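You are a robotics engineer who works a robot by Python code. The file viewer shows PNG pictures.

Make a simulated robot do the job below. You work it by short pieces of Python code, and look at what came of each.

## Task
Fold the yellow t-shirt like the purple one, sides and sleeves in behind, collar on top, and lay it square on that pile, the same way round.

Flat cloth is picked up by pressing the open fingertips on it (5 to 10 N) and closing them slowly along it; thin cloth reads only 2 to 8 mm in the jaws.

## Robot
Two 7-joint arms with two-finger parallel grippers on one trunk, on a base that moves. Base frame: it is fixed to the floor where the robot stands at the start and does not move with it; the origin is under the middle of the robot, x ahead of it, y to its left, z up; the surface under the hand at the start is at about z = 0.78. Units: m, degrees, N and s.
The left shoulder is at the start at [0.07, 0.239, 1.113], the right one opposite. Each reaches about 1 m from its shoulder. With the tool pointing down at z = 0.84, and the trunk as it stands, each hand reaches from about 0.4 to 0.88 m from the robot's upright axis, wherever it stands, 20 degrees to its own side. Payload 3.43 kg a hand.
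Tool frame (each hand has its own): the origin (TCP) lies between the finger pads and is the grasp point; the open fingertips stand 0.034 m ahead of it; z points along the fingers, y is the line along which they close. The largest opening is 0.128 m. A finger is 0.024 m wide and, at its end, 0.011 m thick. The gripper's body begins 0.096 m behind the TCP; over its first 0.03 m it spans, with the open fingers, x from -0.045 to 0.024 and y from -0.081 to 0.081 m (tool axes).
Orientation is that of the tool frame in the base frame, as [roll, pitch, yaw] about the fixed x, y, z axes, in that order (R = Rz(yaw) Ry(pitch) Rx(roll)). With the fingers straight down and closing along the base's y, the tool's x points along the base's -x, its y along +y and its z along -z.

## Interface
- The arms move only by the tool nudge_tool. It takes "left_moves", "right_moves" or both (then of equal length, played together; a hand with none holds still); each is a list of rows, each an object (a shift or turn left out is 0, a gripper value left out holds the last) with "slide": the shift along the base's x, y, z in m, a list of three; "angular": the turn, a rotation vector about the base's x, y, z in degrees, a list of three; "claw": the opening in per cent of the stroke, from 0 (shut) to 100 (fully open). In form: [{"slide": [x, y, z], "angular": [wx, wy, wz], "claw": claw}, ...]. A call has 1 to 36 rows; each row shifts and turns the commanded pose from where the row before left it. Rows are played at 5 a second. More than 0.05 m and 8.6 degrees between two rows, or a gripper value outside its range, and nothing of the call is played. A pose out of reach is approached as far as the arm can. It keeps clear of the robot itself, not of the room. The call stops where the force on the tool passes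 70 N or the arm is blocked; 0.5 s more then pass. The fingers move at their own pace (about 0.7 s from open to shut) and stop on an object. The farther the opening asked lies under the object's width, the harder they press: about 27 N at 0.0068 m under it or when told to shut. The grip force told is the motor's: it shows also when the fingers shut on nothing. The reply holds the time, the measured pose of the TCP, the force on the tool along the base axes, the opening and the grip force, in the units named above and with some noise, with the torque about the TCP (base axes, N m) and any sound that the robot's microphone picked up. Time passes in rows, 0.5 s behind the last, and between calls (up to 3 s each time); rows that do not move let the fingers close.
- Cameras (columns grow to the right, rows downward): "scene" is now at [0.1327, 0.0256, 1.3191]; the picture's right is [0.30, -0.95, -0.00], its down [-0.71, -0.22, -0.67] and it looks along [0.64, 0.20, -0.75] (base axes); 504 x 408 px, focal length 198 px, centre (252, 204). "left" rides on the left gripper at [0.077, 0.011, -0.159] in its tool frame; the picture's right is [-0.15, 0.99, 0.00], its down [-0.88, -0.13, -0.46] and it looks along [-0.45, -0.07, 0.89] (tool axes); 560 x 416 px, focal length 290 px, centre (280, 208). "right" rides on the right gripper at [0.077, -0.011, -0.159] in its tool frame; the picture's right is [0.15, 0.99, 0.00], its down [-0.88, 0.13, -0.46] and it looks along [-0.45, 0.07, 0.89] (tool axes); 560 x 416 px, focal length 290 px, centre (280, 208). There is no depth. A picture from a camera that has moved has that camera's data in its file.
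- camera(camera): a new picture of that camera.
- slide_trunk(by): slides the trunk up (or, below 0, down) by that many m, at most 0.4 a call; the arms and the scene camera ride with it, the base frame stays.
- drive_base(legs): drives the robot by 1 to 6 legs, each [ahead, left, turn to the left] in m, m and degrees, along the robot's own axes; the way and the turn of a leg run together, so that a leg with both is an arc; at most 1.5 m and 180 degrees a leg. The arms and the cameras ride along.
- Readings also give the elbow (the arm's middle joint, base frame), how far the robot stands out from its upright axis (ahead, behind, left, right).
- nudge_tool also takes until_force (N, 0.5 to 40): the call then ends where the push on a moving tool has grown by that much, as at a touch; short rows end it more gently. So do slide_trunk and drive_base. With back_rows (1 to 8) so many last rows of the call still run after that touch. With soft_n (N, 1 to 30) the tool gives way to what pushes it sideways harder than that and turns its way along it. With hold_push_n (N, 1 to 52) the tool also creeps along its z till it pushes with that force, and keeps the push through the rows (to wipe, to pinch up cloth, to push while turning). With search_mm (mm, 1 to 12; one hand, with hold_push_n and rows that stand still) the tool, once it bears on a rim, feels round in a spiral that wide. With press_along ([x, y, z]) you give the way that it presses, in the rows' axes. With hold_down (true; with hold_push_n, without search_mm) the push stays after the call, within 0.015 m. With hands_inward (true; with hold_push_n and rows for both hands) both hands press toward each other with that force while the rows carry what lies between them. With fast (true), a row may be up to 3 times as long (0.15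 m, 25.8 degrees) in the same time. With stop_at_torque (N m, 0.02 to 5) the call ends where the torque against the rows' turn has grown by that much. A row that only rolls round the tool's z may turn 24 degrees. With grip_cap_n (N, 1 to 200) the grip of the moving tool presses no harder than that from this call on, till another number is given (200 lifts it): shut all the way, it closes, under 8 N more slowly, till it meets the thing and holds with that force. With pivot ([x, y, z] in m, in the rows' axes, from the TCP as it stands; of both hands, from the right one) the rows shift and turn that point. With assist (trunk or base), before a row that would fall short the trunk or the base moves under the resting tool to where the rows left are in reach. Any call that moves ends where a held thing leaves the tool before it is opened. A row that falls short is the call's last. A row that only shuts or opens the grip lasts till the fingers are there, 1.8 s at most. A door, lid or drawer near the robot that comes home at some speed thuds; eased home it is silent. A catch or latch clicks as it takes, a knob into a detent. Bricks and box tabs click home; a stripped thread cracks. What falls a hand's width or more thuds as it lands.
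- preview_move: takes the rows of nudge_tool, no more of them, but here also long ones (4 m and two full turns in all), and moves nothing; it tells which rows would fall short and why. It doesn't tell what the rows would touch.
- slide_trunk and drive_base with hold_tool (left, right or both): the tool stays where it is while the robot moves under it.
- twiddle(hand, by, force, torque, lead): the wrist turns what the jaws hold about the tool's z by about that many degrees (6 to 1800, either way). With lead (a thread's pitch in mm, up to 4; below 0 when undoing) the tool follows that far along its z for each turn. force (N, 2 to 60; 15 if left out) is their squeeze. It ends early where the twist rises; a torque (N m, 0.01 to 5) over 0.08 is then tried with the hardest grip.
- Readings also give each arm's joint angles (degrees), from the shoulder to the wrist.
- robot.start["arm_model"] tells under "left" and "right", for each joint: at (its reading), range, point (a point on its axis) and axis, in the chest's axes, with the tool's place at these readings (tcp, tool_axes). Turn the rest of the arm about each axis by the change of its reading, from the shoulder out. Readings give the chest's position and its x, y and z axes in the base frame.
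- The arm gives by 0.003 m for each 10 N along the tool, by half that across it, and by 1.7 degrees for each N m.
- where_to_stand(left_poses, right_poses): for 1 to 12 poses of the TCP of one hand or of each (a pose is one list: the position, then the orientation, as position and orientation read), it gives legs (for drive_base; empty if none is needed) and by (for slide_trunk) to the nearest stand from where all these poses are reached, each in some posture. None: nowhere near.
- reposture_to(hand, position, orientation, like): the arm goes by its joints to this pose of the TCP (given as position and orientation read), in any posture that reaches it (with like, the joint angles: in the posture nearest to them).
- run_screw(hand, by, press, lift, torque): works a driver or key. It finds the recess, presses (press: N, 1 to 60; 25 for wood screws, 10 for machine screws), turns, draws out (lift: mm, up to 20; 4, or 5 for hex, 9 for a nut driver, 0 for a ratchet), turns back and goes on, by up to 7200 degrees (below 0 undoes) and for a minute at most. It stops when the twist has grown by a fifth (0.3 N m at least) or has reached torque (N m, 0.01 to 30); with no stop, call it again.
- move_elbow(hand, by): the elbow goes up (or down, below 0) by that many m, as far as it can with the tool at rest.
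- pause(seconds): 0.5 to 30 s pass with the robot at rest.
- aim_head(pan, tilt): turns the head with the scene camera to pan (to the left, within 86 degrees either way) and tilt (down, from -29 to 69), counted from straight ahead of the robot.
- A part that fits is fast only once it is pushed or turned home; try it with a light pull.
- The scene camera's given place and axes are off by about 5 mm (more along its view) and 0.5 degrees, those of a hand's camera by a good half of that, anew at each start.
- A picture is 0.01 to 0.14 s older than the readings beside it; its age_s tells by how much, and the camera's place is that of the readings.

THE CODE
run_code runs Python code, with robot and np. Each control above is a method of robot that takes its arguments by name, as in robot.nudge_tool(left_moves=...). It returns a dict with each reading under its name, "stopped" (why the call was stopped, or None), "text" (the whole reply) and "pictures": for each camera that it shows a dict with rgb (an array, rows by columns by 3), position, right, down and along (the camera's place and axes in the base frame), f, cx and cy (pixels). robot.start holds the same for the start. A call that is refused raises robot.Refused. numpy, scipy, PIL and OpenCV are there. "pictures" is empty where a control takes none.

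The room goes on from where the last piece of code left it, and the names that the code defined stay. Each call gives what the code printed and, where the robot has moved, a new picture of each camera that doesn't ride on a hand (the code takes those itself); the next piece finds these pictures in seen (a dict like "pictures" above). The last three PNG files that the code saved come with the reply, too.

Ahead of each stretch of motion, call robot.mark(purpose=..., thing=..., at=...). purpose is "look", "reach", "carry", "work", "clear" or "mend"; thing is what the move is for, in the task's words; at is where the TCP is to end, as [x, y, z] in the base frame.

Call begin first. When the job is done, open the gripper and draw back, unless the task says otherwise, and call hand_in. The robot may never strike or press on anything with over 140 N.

Request:
begin()

```text
The code runs in /workdir/runs/start0.
time: 0.0
left_position: [0.566, 0.3993, 1.0168]
left_orientation: [-179.9, 0.0, -179.8]
left_contact_force: [0.0, 0.0, 0.0]
left_torque: [0.0, 0.0, 0.0]
left_grip_width: 0.128
left_grip_force: 0.1
left_joint angles: [113.2, 60.4, -99.7, 102.3, -76.8, 97.7, -138.0]
left_elbow: [0.292, 0.596, 1.202]
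right_position: [0.514, -0.0896, 1.1113]
right_orientation: [-179.8, -0.2, 179.8]
right_contact_force: [0.0, 0.0, 0.0]
right_torque: [0.0, 0.0, 0.0]
right_grip_width: 0.128
right_grip_force: 0.1
right_joint angles: [116.5, 28.0, -87.6, 105.4, -63.3, 97.8, -100.1]
right_elbow: [0.422, -0.411, 1.29]
trunk travel left (down, up): [-0.593, 0.347]
robot x, y, heading: [0.0016, -0.0013, 0.3]
stands out: [0.62, 0.3, 0.68, 0.48]
chest position: [0.0044, 0.0012, 1.113]
chest axes: [[1.0, 0.0001, -0.0039], [-0.0001, 1.0, -0.0011], [0.0039, 0.0011, 1.0]]
head pan, tilt: [17.3, 48.0]
at 0 s; pictures: scene
```

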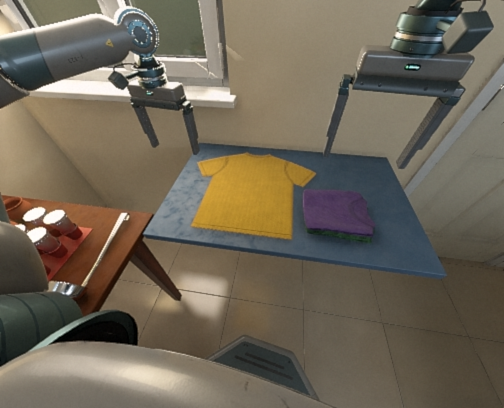

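```python
from PIL import Image
import cv2, json
print(robot.start.keys())
pics={}
for c in ['scene','left','right']:
    r=robot.camera(camera=c)
    p=r['pictures'][c]
    pics[c]=p
    print(c,{k:(np.round(v,4).tolist() if k!='rgb' else v.shape) for k,v in p.items()})
    im=Image.fromarray(p['rgb'])
    im=im.resize((im.width*2,im.height*2),Image.LANCZOS)
    im.save(f'{c}0.png')
print(robot.start['arm_model'])
```

```text
dict_keys(['stopped', 'text', 'time', 'left_position', 'left_orientation', 'left_contact_force', 'left_torque', 'left_grip_width', 'left_grip_force', 'left_joint angles', 'left_elbow', 'right_position', 'right_orientation', 'right_contact_force', 'right_torque', 'right_grip_width', 'right_grip_force', 'right_joint angles', 'right_elbow', 'trunk travel left (down, up)', 'robot x, y, heading', 'stands out', 'chest position', 'chest axes', 'head pan, tilt', 'pictures', 'arm_model'])
scene {'position': [0.1327, 0.0256, 1.3191], 'right': [0.2969, -0.9549, -0.0001], 'down': [-0.712, -0.2212, -0.6664], 'along': [0.6364, 0.1979, -0.7456], 'f': 197.5, 'cx': 252.0, 'cy': 204.0, 'age_s': 0.019, 'rgb': (408, 504, 3)}
left {'position': [0.489, 0.4106, 1.1761], 'right': [0.1442, 0.9896, 0.0004], 'down': [0.8811, -0.1286, 0.4551], 'along': [0.4505, -0.0652, -0.8905], 'f': 290.5, 'cx': 280.0, 'cy': 208.0, 'age_s': 0.029, 'rgb': (416, 560, 3)}
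right {'position': [0.4367, -0.1003, 1.2706], 'right': [-0.1422, 0.9898, -0.0004], 'down': [0.8826, 0.127, 0.4527], 'along': [0.4481, 0.064, -0.8917], 'f': 290.5, 'cx': 280.0, 'cy': 208.0, 'age_s': 0.036, 'rgb': (416, 560, 3)}
{'left': {'at': [113.16, 60.44, -99.71, 102.28, -76.77, 97.68, -138.04], 'range': [[-66.0, 170.0], [-23.0, 147.0], [-147.0, 147.0], [2.0, 144.0], [-164.0, 164.0], [-115.0, 115.0], [-172.0, 172.0]], 'point': [[0.0656, 0.1621, 0.0008], [0.0656, 0.2382, 0.0009], [0.1238, 0.35, 0.0262], [0.2875, 0.5949, 0.0912], [0.3873, 0.5481, 0.1137], [0.5563, 0.397, 0.1455], [0.5567, 0.397, 0.0905]], 'axis': [[0.0, -1.0, -0.0011], [-0.3969, -0.001, 0.9179], [-0.4528, -0.8696, -0.1967], [0.2565, 0.0843, -0.9629], [-0.738, 0.6603, -0.1388], [0.6662, 0.7457, 0.0051], [-0.0073, -0.0003, 1.0]], 'slides': [False, False, False, False, False, False, False], 'tcp': [0.558, 0.3971, -0.0905], 'tool_axes': [[-1.0, -0.0031, -0.0073], [-0.0031, 1.0, 0.0003], [0.0073, 0.0003, -1.0]]}, 'right': {'at': [116.51, 27.96, -87.61, 105.37, -63.33, 97.76, -100.08], 'range': [[-66.0, 170.0], [-23.0, 147.0], [-147.0, 147.0], [2.0, 144.0], [-164.0, 164.0], [-115.0, 115.0], [-172.0, 172.0]], 'point': [[0.0656, -0.1645, 0.0004], [0.0656, -0.2407, 0.0004], [0.167, -0.301, 0.0514], [0.4166, -0.4129, 0.1785], [0.4639, -0.315, 0.2077], [0.5042, -0.0918, 0.2385], [0.5045, -0.0919, 0.1835]], 'axis': [[0.0, -1.0, -0.0011], [0.4499, 0.001, -0.8931], [0.7889, -0.4693, 0.3968], [-0.4669, -0.0378, 0.8835], [0.1762, 0.9751, 0.1349], [-0.9839, 0.1784, -0.0044], [0.0043, -0.001, -1.0]], 'slides': [False, False, False, False, False, False, False], 'tcp': [0.5052, -0.092, 0.0025], 'tool_axes': [[-1.0, 0.0034, -0.0043], [0.0034, 1.0, -0.0009], [0.0043, -0.001, -1.0]]}}
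at 0 s; pictures: scene0.png, left0.png, right0.png
```

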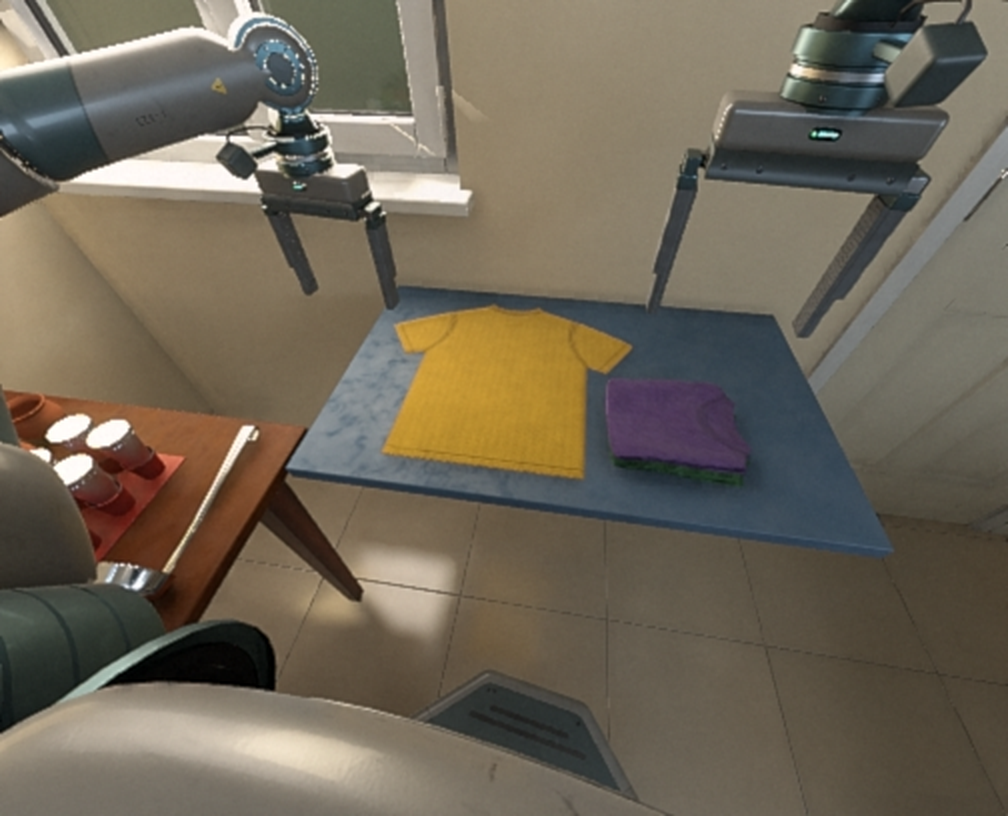

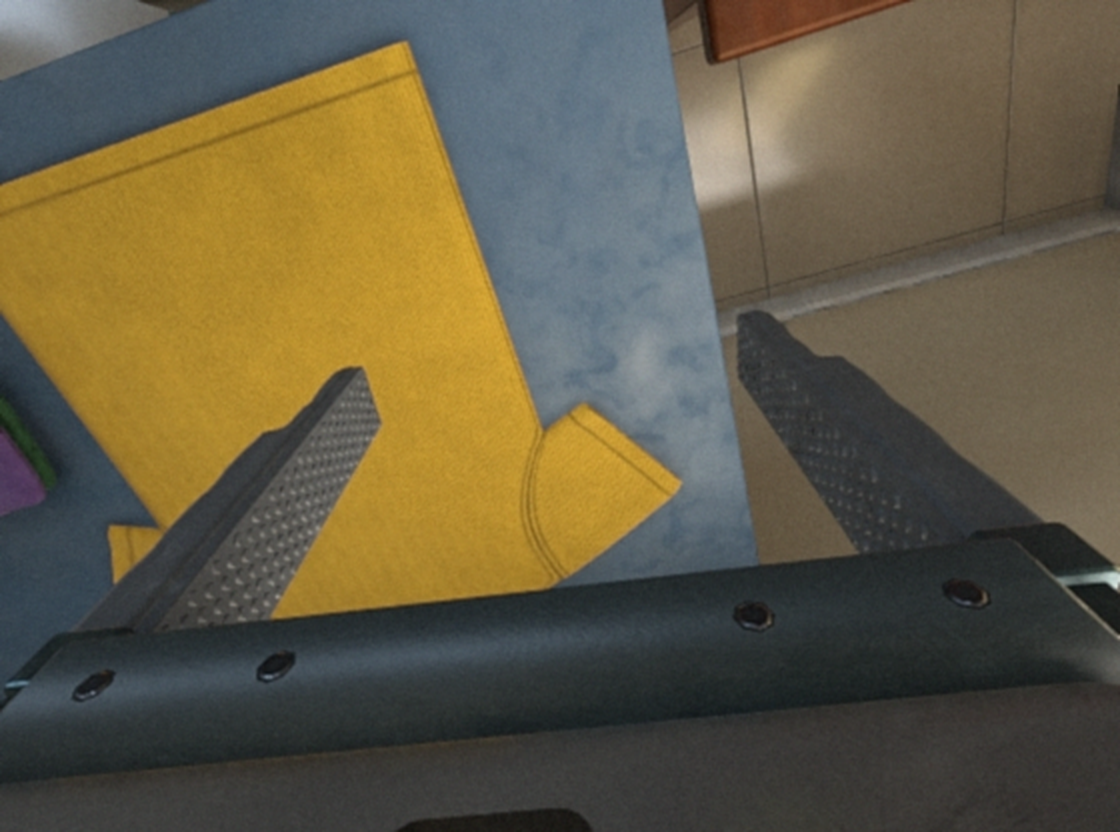

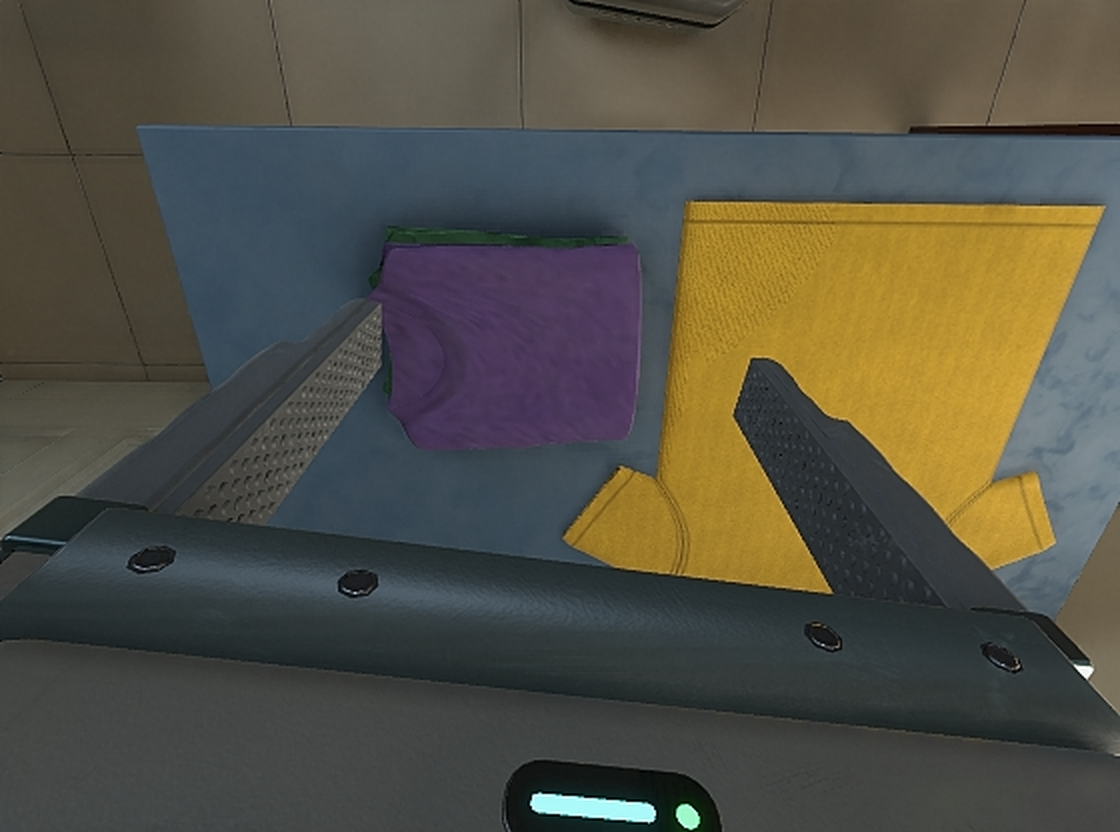

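```python
def ray(p,u,v):
    d=np.array(p['along'])+np.array(p['right'])*(u-p['cx'])/p['f']+np.array(p['down'])*(v-p['cy'])/p['f']
    return np.array(p['position']),d/np.linalg.norm(d)
def onz(p,u,v,z):
    o,d=ray(p,u,v); return o+d*(z-o[2])/d[2]
def proj(p,P):
    P=np.asarray(P,float)-np.array(p['position'])
    a=P@np.array(p['along'])
    return np.stack([p['cx']+p['f']*(P@np.array(p['right']))/a,p['cy']+p['f']*(P@np.array(p['down']))/a],-1)
def tri(obs):
    A=np.zeros((3,3));b=np.zeros(3)
    for p,u,v in obs:
        o,d=ray(p,u,v);M=np.eye(3)-np.outer(d,d);A+=M;b+=M@o
    X=np.linalg.solve(A,b)
    return X,[np.round(proj(p,X)-[u,v],1).tolist() for p,u,v in obs]
def ortho(p,z=0.78,xr=(0.3,1.1),yr=(-0.45,0.7),s=1000,grid=True,name=None):
    xs=np.arange(xr[1],xr[0],-1/s);ys=np.arange(yr[1],yr[0],-1/s)
    X,Y=np.meshgrid(xs,ys,indexing='ij')
    P=np.stack([X,Y,np.full_like(X,z)],-1)
    uv=proj(p,P).astype(np.float32)
    behind=((P-np.array(p['position']))@np.array(p['along']))<=0
    uv[behind]=-100
    im=cv2.remap(np.ascontiguousarray(p['rgb']),uv[...,0]-0.5,uv[...,1]-0.5,cv2.INTER_CUBIC)
    if grid:
        g=im.copy()
        for x in np.arange(np.ceil(xr[0]*20)/20,xr[1],0.05):
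            r=int(round((xr[1]-x)*s));cv2.line(g,(0,r),(im.shape[1],r),(255,255,255),1)
        for y in np.arange(np.ceil(yr[0]*20)/20,yr[1],0.05):
            c=int(round((yr[1]-y)*s));cv2.line(g,(c,0),(c,im.shape[0]),(255,255,255),1)
        im=cv2.addWeighted(im,0.8,g,0.2,0)
        for x in np.arange(np.ceil(xr[0]*20)/20,xr[1],0.05):
            r=int(round((xr[1]-x)*s));cv2.putText(im,f'{x:.2f}',(2,r-2),0,0.4,(255,255,255),1)
        for y in np.arange(np.ceil(yr[0]*20)/20,yr[1],0.05):
            c=int(round((yr[1]-y)*s));cv2.putText(im,f'{y:.2f}',(c+2,12),0,0.4,(255,255,255),1)
    if name: Image.fromarray(im).save(name)
    return im
for c in pics: ortho(pics[c],name=f'o_{c}.png')
S,L,R=pics['scene'],pics['left'],pics['right']
print('hem L',tri([(S,384/2,453/2),(L,408/2,41/2),(R,1105/2,206/2)]))
print('hem R',tri([(S,584/2,478/2),(R,686/2,201/2)]))
print('slL low',tri([(S,405/2,351/2),(L,585/2,403/2),(R,1036/2,472/2)]))
print('slL up',tri([(S,395/2,324/2),(L,682/2,485/2),(R,1055/2,543/2)]))
print('slR low',tri([(S,607/2,373/2),(L,108/2,525/2),(R,621/2,465/2)]))
print('slR up',tri([(S,633/2,345/2),(R,563/2,540/2)]))
print('table nr',tri([(S,892/2,549/2),(R,137/2,127/2)]))
print('purple',tri([(S,611/2,456/2),(R,638/2,247/2)]),tri([(S,609/2,379/2),(R,630/2,438/2)]),tri([(S,746/2,470/2),(R,388/2,247/2)]),tri([(S,719/2,384/2),(R,416/2,448/2)]))
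```

```text
hem L (array([0.43604069, 0.33034324, 0.78545509]), [[-0.9, -0.6], [-1.0, -1.4], [-3.1, 0.4]])
hem R (array([0.47756033, 0.00402843, 0.79631939]), [[0.2, 0.1], [0.3, 0.2]])
slL low (array([0.67336919, 0.40363152, 0.79144675]), [[0.8, 0.1], [0.8, -1.5], [1.0, 0.7]])
slL up (array([0.75540673, 0.47074182, 0.78845766]), [[0.6, -0.2], [0.6, -2.6], [0.5, 1.1]])
slR low (array([0.72633853, 0.00118654, 0.79192623]), [[-0.0, 0.5], [-0.6, -1.4], [0.2, 2.2]])
slR up (array([ 0.81304506, -0.04063585,  0.80304835]), [[0.6, 0.6], [1.3, 1.1]])
table nr (array([ 0.4832762 , -0.39971831,  0.80733014]), [[-0.4, -0.1], [-0.6, -0.2]])
purple (array([ 0.51325992, -0.02854364,  0.81908478]), [[0.3, 0.3], [0.7, 0.5]]) (array([ 0.6727825 , -0.0036521 ,  0.82773656]), [[0.3, 0.3], [0.7, 0.6]]) (array([ 0.53614058, -0.21449683,  0.83378509]), [[-0.3, -0.1], [-0.4, -0.2]]) (array([ 0.70010693, -0.18453321,  0.84276855]), [[0.6, 0.3], [1.1, 0.5]])
at 0 s; pictures: o_scene.png, o_left.png, o_right.png
```

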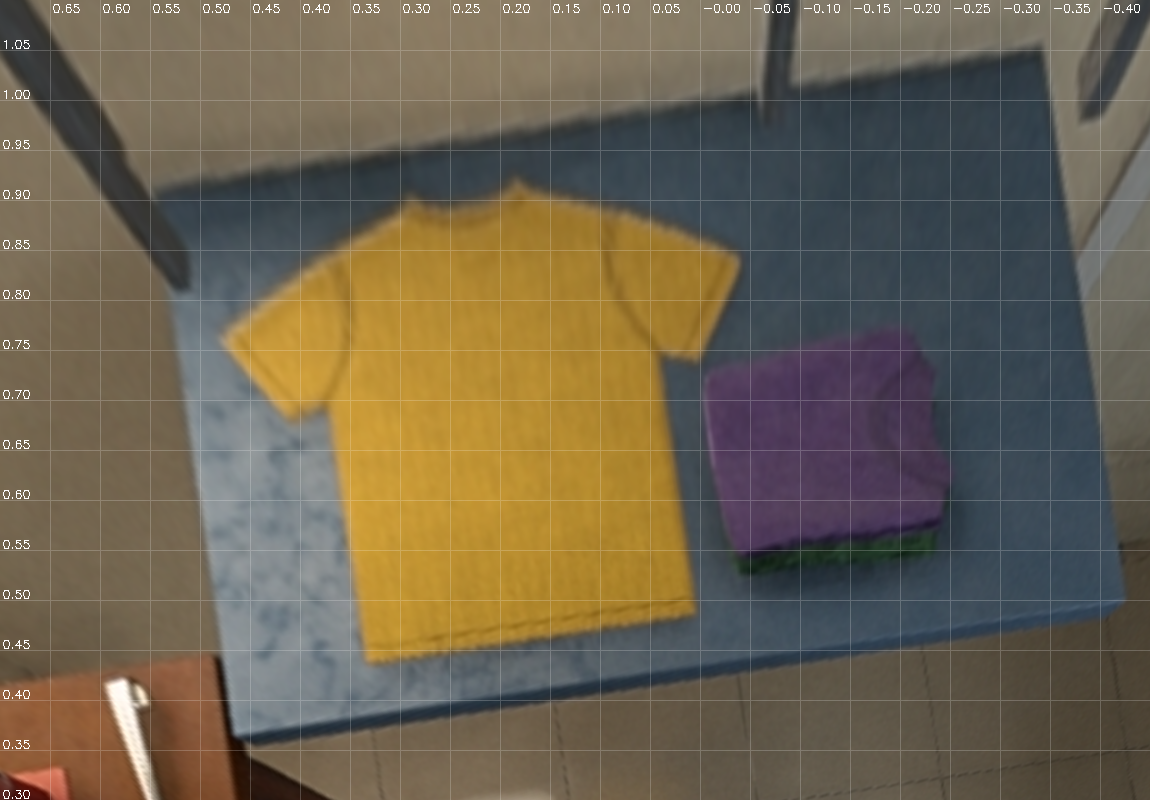

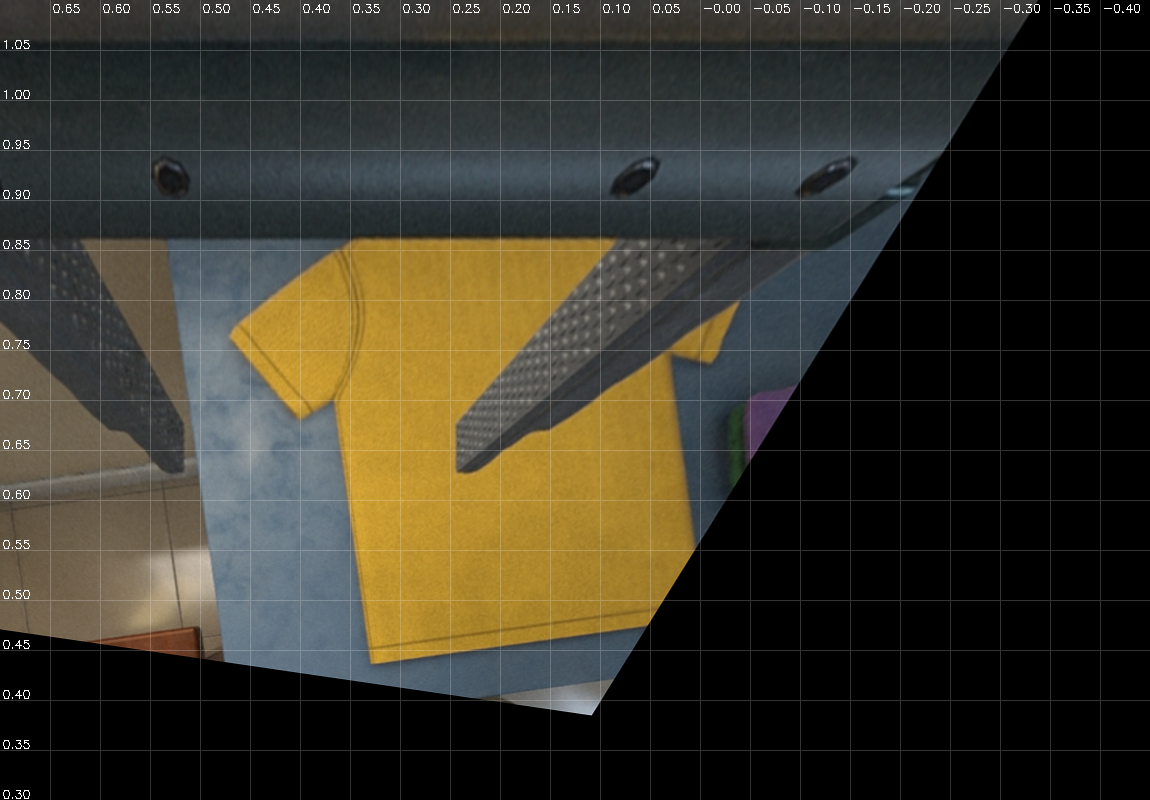

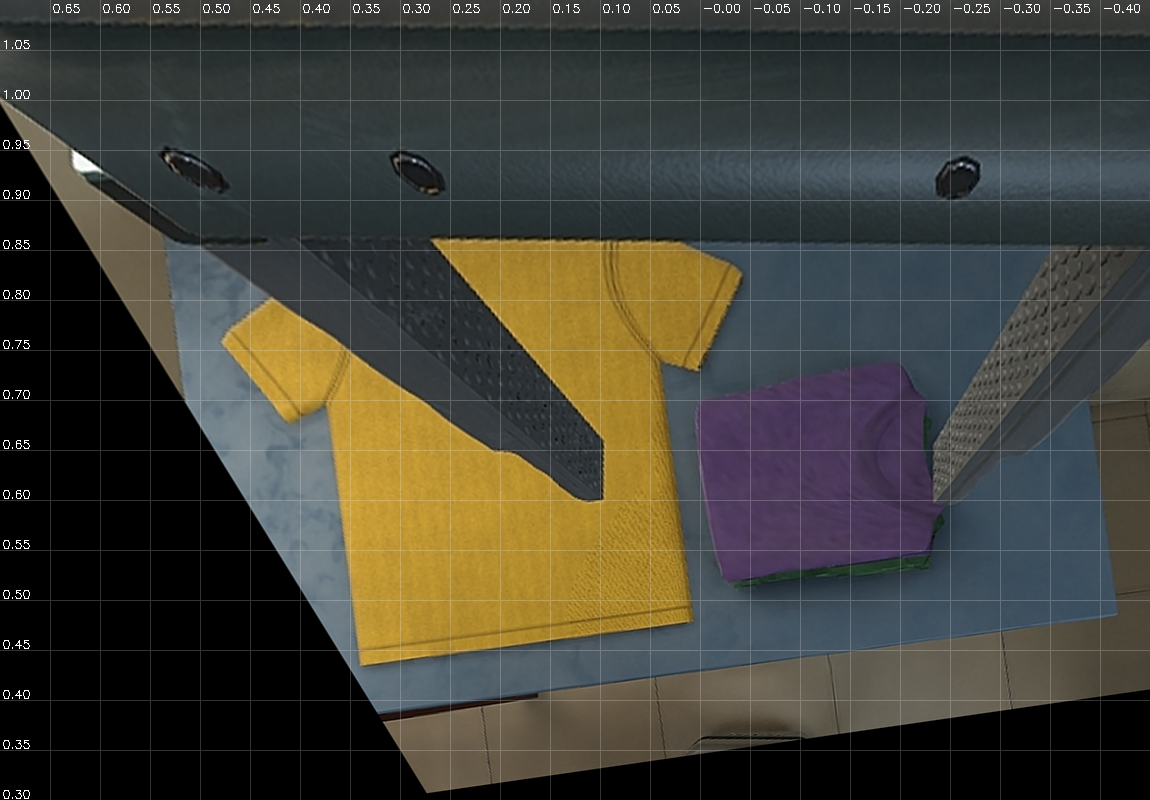

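```python
def crop(p,box,k,name,gain=1.0):
    a=np.clip(p['rgb'].astype(float)*gain,0,255).astype(np.uint8)
    im=Image.fromarray(a).crop(box)
    im=im.resize((im.width*k,im.height*k),Image.BICUBIC); im.save(name)
def avg(c,n=8):
    ps=[robot.camera(camera=c)['pictures'][c] for i in range(n)]
    p=dict(ps[-1]);p['rgb']=np.mean([q['rgb'] for q in ps],0).round().astype(np.uint8);return p
S,L,R=avg('scene'),avg('left'),avg('right')
crop(S,(185,140,325,250),8,'a.png',1.3)
crop(S,(290,175,390,255),10,'b.png',1.8)
crop(R,(170,100,340,240),7,'c.png',1.8)
```

```text
at 0 s; pictures: a.png, b.png, c.png
```

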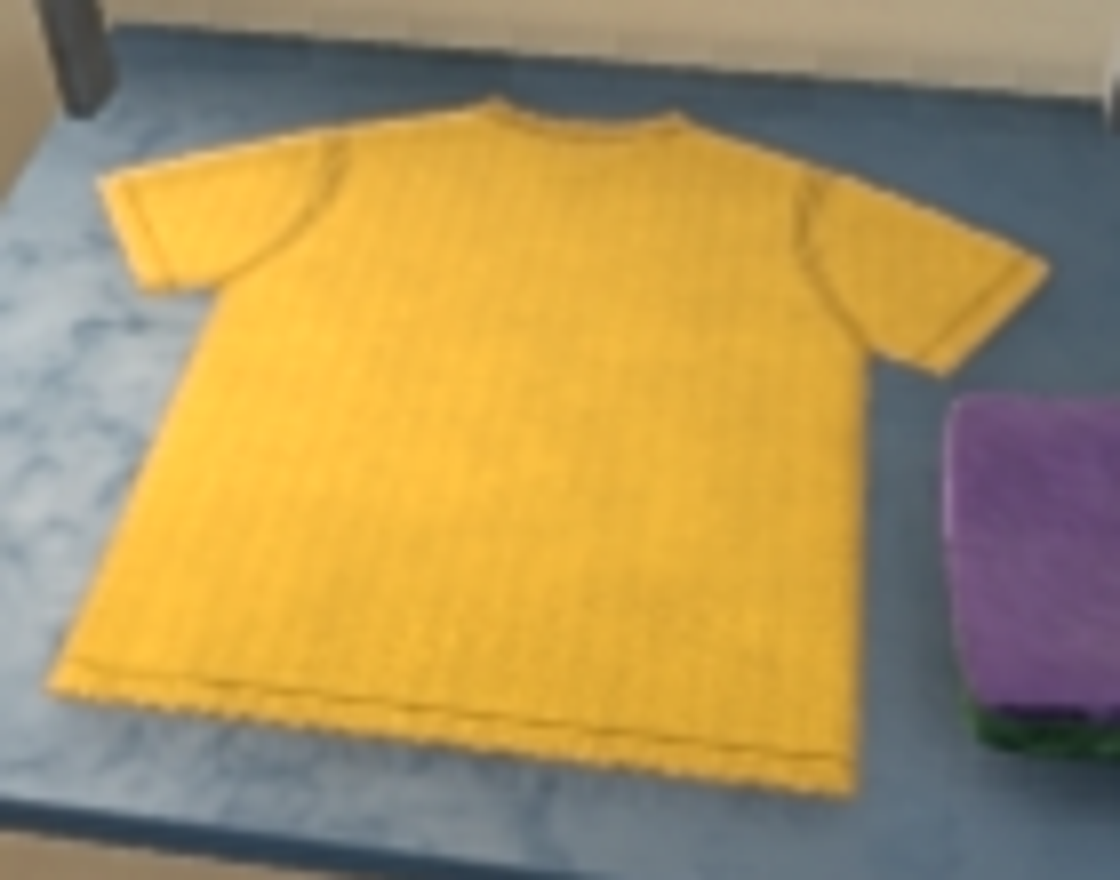

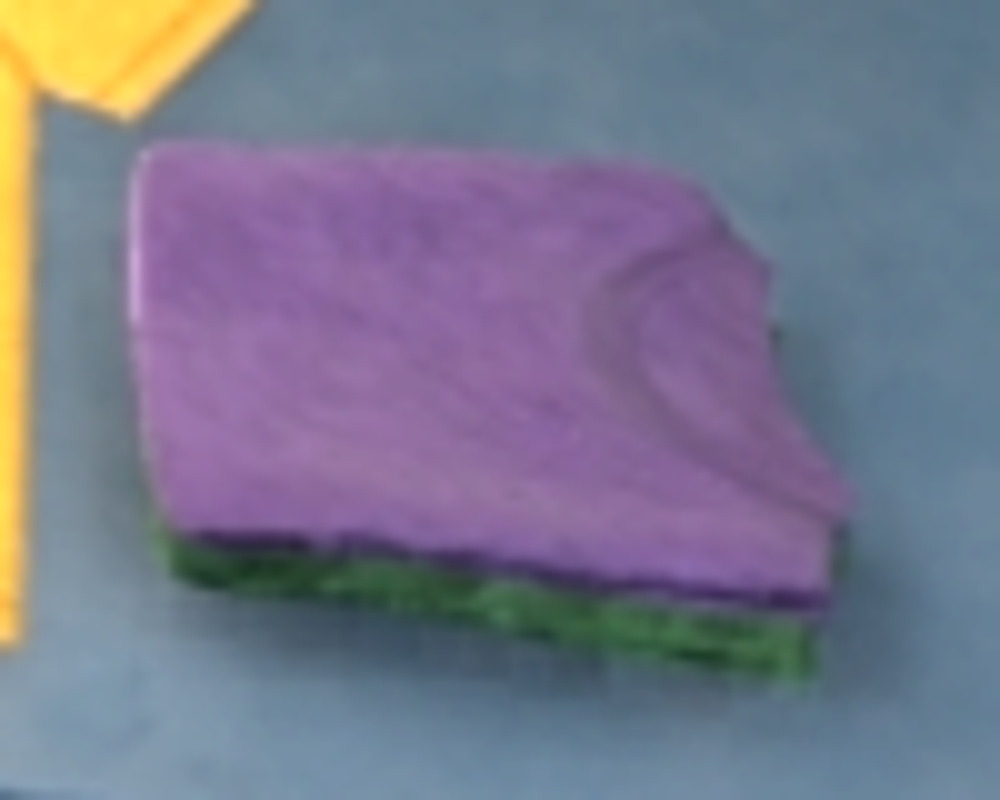

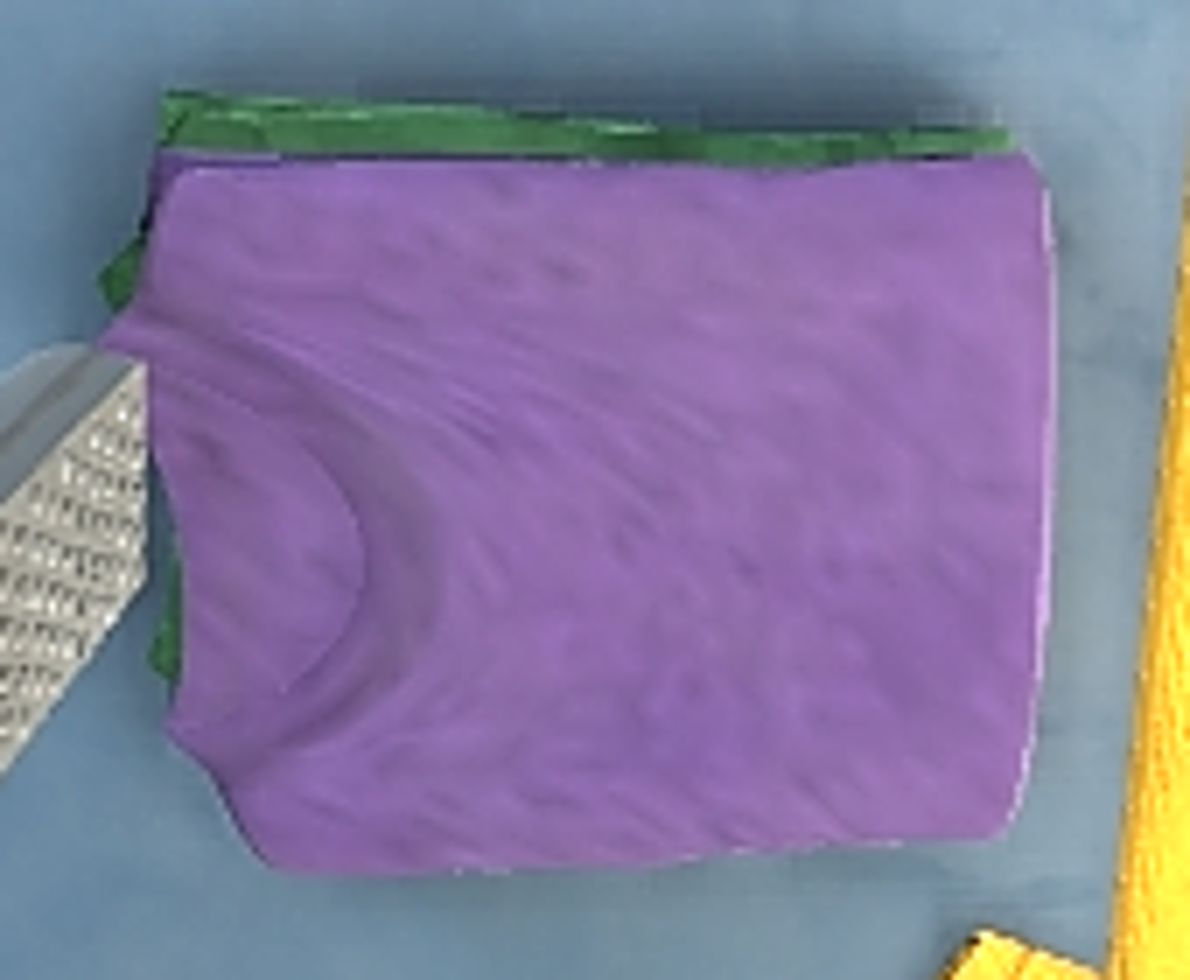

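```python
from scipy.spatial.transform import Rotation as Rot
from scipy.optimize import least_squares
np.set_printoptions(precision=4,suppress=True,linewidth=160)
print('brown corner',tri([(S,306/2,429/2),(L,712/2,62/2)]))
for z in (0.70,0.74):
    print(z,'brown edge',onz(S,306/2,429/2,z),onz(S,200/2,615/2,z), 'leg foot',onz(S,358/2,599/2,0))
print('baseboard L',onz(L,720/2,318/2,0),onz(L,1100/2,215/2,0))
print('floor/wall R',onz(R,10/2,380/2,0),onz(R,205/2,382/2,0))
print('base front', [onz(S,490/2,672/2,z) for z in (0.2,0.3)],[onz(S,590/2,706/2,z) for z in (0.2,0.3)],[onz(S,635/2,793/2,z) for z in (0.2,0.3)],[onz(S,418/2,718/2,z) for z in (0.2,0.3)])
print('chest', [onz(S,400/2,718/2,z) for z in (1.1,1.15)])
for z in (0.80,0.81):
    print('purple R',z,[onz(R,170+u/7,100+v/7,z)[:2] for u,v in [(160,155),(1045,160),(1025,835),(270,875),(100,348),(165,725)]])
    print('purple S',z,[onz(S,290+u/10,175+v/10,z)[:2] for u,v in [(828,592),(170,535),(140,145),(700,175),(857,497),(770,265)]])
print('tips L', [proj(L,np.array(robot.start['left_position'])+[dx,dy,-0.034])*2 for dx in (-.012,.012) for dy in (-.064,.064)])
crop(L,(120,140,280,320),6,'a.png',1.5)
crop(R,(340,150,500,320),6,'b.png',1.8)
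crop(S,(310,0,504,180),5,'c.png',1.3)
```

```text
brown corner (array([0.4682, 0.5149, 0.7404]), [[1.1, -0.2], [2.2, -2.7]])
0.7 brown edge [0.4892 0.5526 0.7   ] [0.1524 0.4876 0.7   ] leg foot [0.358 0.574 0.   ]
0.74 brown edge [0.4662 0.5186 0.74  ] [0.1511 0.4577 0.74  ] leg foot [0.358 0.574 0.   ]
baseboard L [0.9044 0.6891 0.    ] [0.803 1.42  0.   ]
floor/wall R [ 1.1664 -1.3177  0.    ] [ 1.1057 -0.8591  0.    ]
base front [array([0.2737, 0.1044, 0.2   ]), array([0.2611, 0.0974, 0.3   ])] [array([ 0.2796, -0.133 ,  0.2   ]), array([ 0.2665, -0.1188,  0.3   ])] [array([ 0.1655, -0.2426,  0.2   ]), array([ 0.1626, -0.2187,  0.3   ])] [array([0.1441, 0.2304, 0.2   ]), array([0.1431, 0.2121, 0.3   ])]
chest [array([0.1326, 0.0732, 1.1   ]), array([0.1326, 0.0624, 1.15  ])]
purple R 0.8 [array([ 0.5422, -0.2244]), array([ 0.5149, -0.0265]), array([0.6868, 0.0036]), array([ 0.7276, -0.1938]), array([ 0.589 , -0.2381]), array([ 0.6865, -0.222 ])]
purple S 0.8 [array([ 0.567 , -0.2316]), array([ 0.528 , -0.0342]), array([ 0.7041, -0.0022]), array([ 0.7497, -0.2031]), array([ 0.6087, -0.2439]), array([ 0.7089, -0.2246])]
purple R 0.81 [array([ 0.54  , -0.2218]), array([ 0.5132, -0.0281]), array([0.6815, 0.0014]), array([ 0.7214, -0.1918]), array([ 0.5857, -0.2351]), array([ 0.6812, -0.2194])]
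purple S 0.81 [array([ 0.5586, -0.2267]), array([ 0.5204, -0.0331]), array([ 0.6931, -0.0016]), array([ 0.7379, -0.1987]), array([ 0.5995, -0.2387]), array([ 0.6978, -0.2198])]
tips L [array([376.3413, 356.821 ]), array([740.3265, 306.0199]), array([394.7464, 416.3496]), array([740.6188, 370.5585])]
at 0 s; pictures: a.png, b.png, c.png
```

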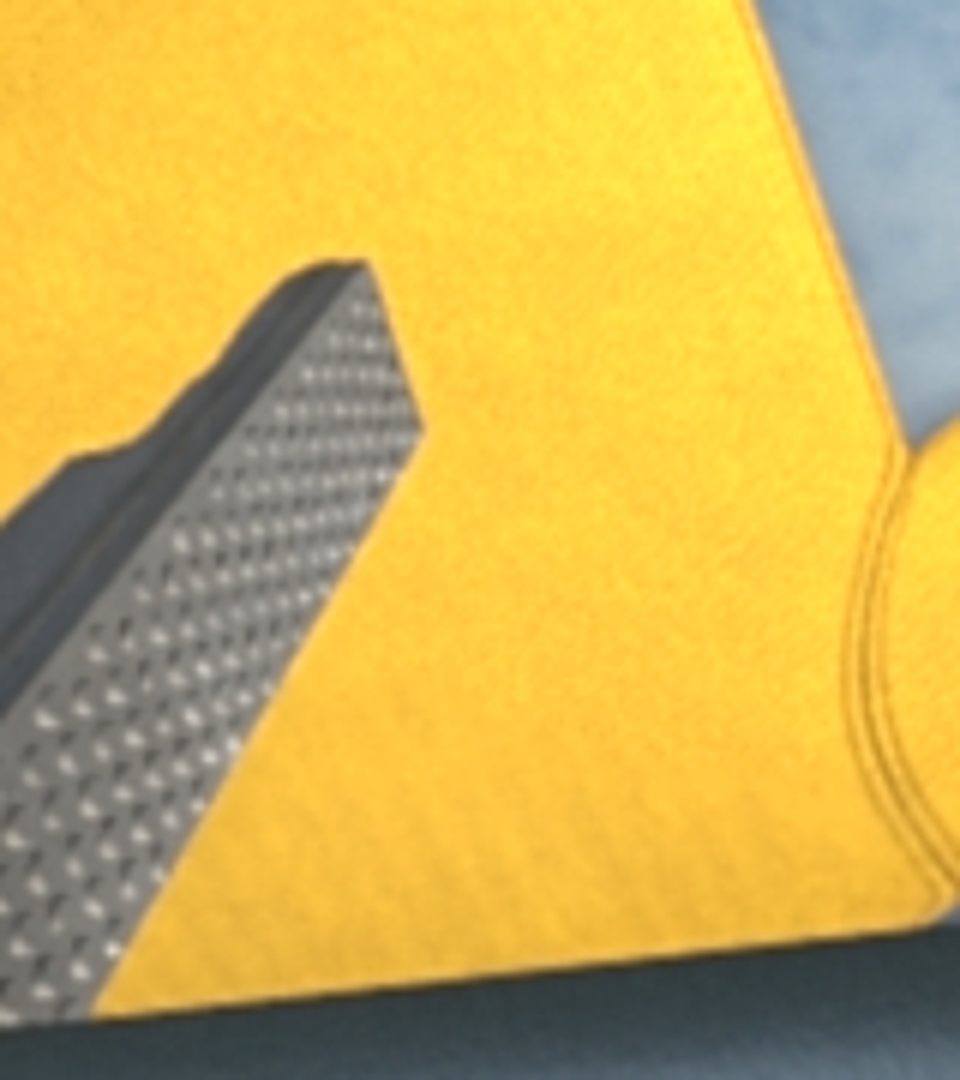

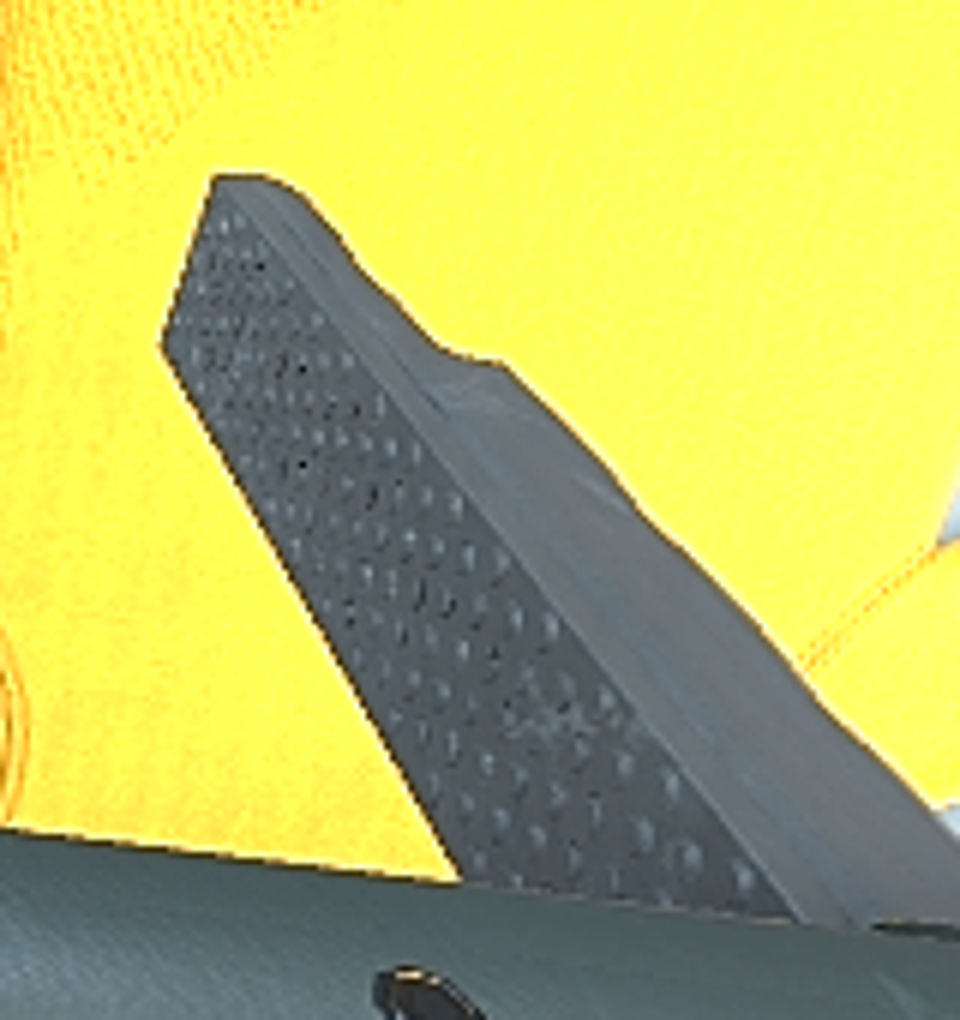

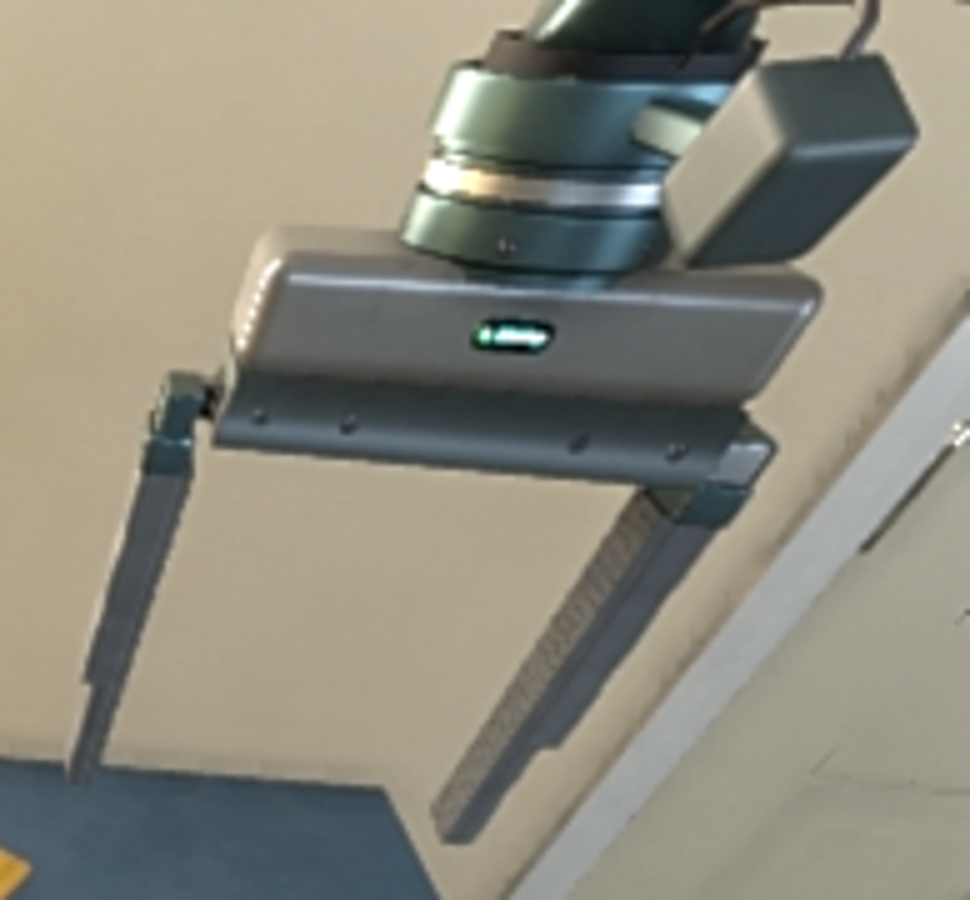

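```python
obs={'S':dict(hemL=(366,663),hemR=(695,614),slLl=(296,421),slLu=(221,341),apL=(330,408),apR=(660,356),slRl=(699,361),slRu=(740,258),colL=(411,197),colR=(517,180),tNL=(233,738),tNR=(1124,600),tFR=(1042,45),tFL=(157,190)),
'L':dict(hemL=(372,664),slLl=(302,419),slLu=(229,336),apL=(335,401),apR=(670,354),slRl=(713,363)),
'R':dict(hemL=(360,666),hemR=(693,622),slLl=(291,423),slLu=(222,342),apL=(327,405),apR=(660,362),slRl=(699,371),slRu=(742,272),tNR=(1117,614))}
cams={'S':S,'L':L,'R':R}
uvobs={c:{k:proj(cams[c],[1.1-r/1000,0.7-cc/1000,0.78]) for k,(cc,r) in o.items()} for c,o in obs.items()}
names=list(obs['S'])
def corr(p,d):
    M=np.array([p['right'],p['down'],p['along']]).T
    M2=M@Rot.from_rotvec(np.radians(d[3:])).as_matrix()
    q=dict(p);q['position']=np.array(p['position'])+M@d[:3];q['right'],q['down'],q['along']=M2.T;return q
def res(x):
    out=[(x[18]-0.782)/0.005]
    for i,c in enumerate('SLR'):
        d=x[6*i:6*i+6];q=corr(cams[c],d);s=1 if c=='S' else 0.6
        out+=list(d/np.array([.003,.003,.006,.4,.4,.4])/s)
        for k,uv in uvobs[c].items():
            j=names.index(k);out+=list((proj(q,[x[19+2*j],x[20+2*j],x[18]])-uv)/0.6)
    return out
x0=np.r_[np.zeros(18),0.782,np.array([[1.1-obs['S'][k][1]/1000,0.7-obs['S'][k][0]/1000] for k in names]).ravel()]
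sol=least_squares(res,x0);x=sol.x
print(sol.cost,x[:18].reshape(3,6),x[18])
DC={'scene':x[:6],'left':x[6:12],'right':x[12:18]}
PT={k:x[19+2*j:21+2*j] for j,k in enumerate(names)}
O=(PT['hemL']+PT['hemR'])/2
V=PT['hemL']-PT['hemR']+PT['apL']-PT['apR']+PT['slLu']-PT['slRu'];V/=np.linalg.norm(V);U=np.array([V[1],-V[0]])
print('O',O,'ang',np.degrees(np.arctan2(U[1],U[0])))
uv_=lambda P:np.array([(np.array(P)[:2]-O)@U,(np.array(P)[:2]-O)@V])
for k in names: print(k,PT[k],uv_(PT[k]))
Sc,Lc,Rc=corr(S,DC['scene']),corr(L,DC['left']),corr(R,DC['right'])
for a,b in zip([(160,155),(1045,160),(1025,835),(270,875),(100,348),(165,725)],[(828,600),(170,540),(140,145),(700,175),(857,497),(770,265)]):
    X,e=tri([(Rc,170+a[0]/7,100+a[1]/7),(Sc,290+b[0]/10,175+b[1]/10)]);print('purple',X,uv_(X),e)
def onu(p,u_,v_,uu):
    o,d=ray(p,u_,v_);t=(uu-(o[:2]-O)@U)/(d[:2]@U);X=o+t*d;return np.r_[uv_(X),X[2]]
print('wall',uv_(onz(Lc,720/2,322/2,0)),uv_(onz(Lc,1100/2,218/2,0)))
for uu in (0.42,0.45,0.48,0.51): print('sill',uu,onu(Sc,470/2,203/2,uu),onu(Sc,470/2,216/2,uu),onu(Sc,460/2,178/2,uu))
crop(S,(0,40,260,150),4,'a.png',1.0)
```

```text
8.260090493909612 [[ 0.0007  0.0004  0.0005  0.0608  0.0721  0.5569]
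 [ 0.0004 -0.0011  0.0014  0.1349 -0.0102  0.1282]
 [-0.0004  0.0009 -0.0001 -0.2429 -0.1518 -0.219 ]] 0.7864201555401302
O [0.4582 0.1675] ang 7.846075959192109
hemL [0.4359 0.3309] [0.0002 0.1649]
hemR [0.4804 0.004 ] [-0.0002 -0.1649]
slLl [0.6755 0.3993] [0.247 0.2  ]
slLu [0.7565 0.47  ] [0.3368 0.259 ]
apL [0.6933 0.3661] [0.26   0.1646]
apR [0.7381 0.0383] [ 0.2597 -0.1661]
slRl [ 0.7289 -0.0019] [ 0.2451 -0.2048]
slRu [ 0.828  -0.0433] [ 0.3376 -0.2593]
colL [0.8962 0.2822] [0.4496 0.0538]
colR [0.9113 0.1771] [ 0.4502 -0.0523]
tNL [0.3634 0.4636] [-0.0535  0.3063]
tNR [ 0.4894 -0.416 ] [-0.0487 -0.5822]
tFR [ 1.0354 -0.3404] [ 0.5025 -0.5819]
tFL [0.9072 0.5346] [0.495  0.3024]
purple [ 0.5405 -0.2201  0.8233] [ 0.0287 -0.3952] [[0.1, 0.0], [0.0, 0.0]]
purple [ 0.5146 -0.032   0.8145] [ 0.0286 -0.2053] [[-1.0, -0.7], [-0.5, -0.4]]
purple [ 0.6778 -0.0028  0.8228] [ 0.1943 -0.1987] [[-0.2, -0.2], [-0.1, -0.1]]
purple [ 0.7152 -0.1918  0.8259] [ 0.2056 -0.391 ] [[-0.8, -0.5], [-0.5, -0.3]]
purple [ 0.5865 -0.2343  0.8193] [ 0.0723 -0.4155] [[0.1, 0.0], [0.0, -0.0]]
purple [ 0.6798 -0.2168  0.8215] [ 0.1672 -0.411 ] [[0.8, 0.4], [0.5, 0.2]]
wall [0.5188 0.4553] [0.5175 1.1947]
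sill 0.42 [0.42   0.0896 1.0232] [0.42   0.0913 0.9994] [0.42   0.105  1.0652]
sill 0.45 [0.45   0.0969 1.0116] [0.45   0.0987 0.9868] [0.45   0.1129 1.0552]
sill 0.48 [0.48   0.1042 1.    ] [0.48   0.1061 0.9743] [0.48   0.1209 1.0452]
sill 0.51 [0.51   0.1116 0.9883] [0.51   0.1135 0.9617] [0.51   0.1288 1.0352]
at 0 s; pictures: a.png
```

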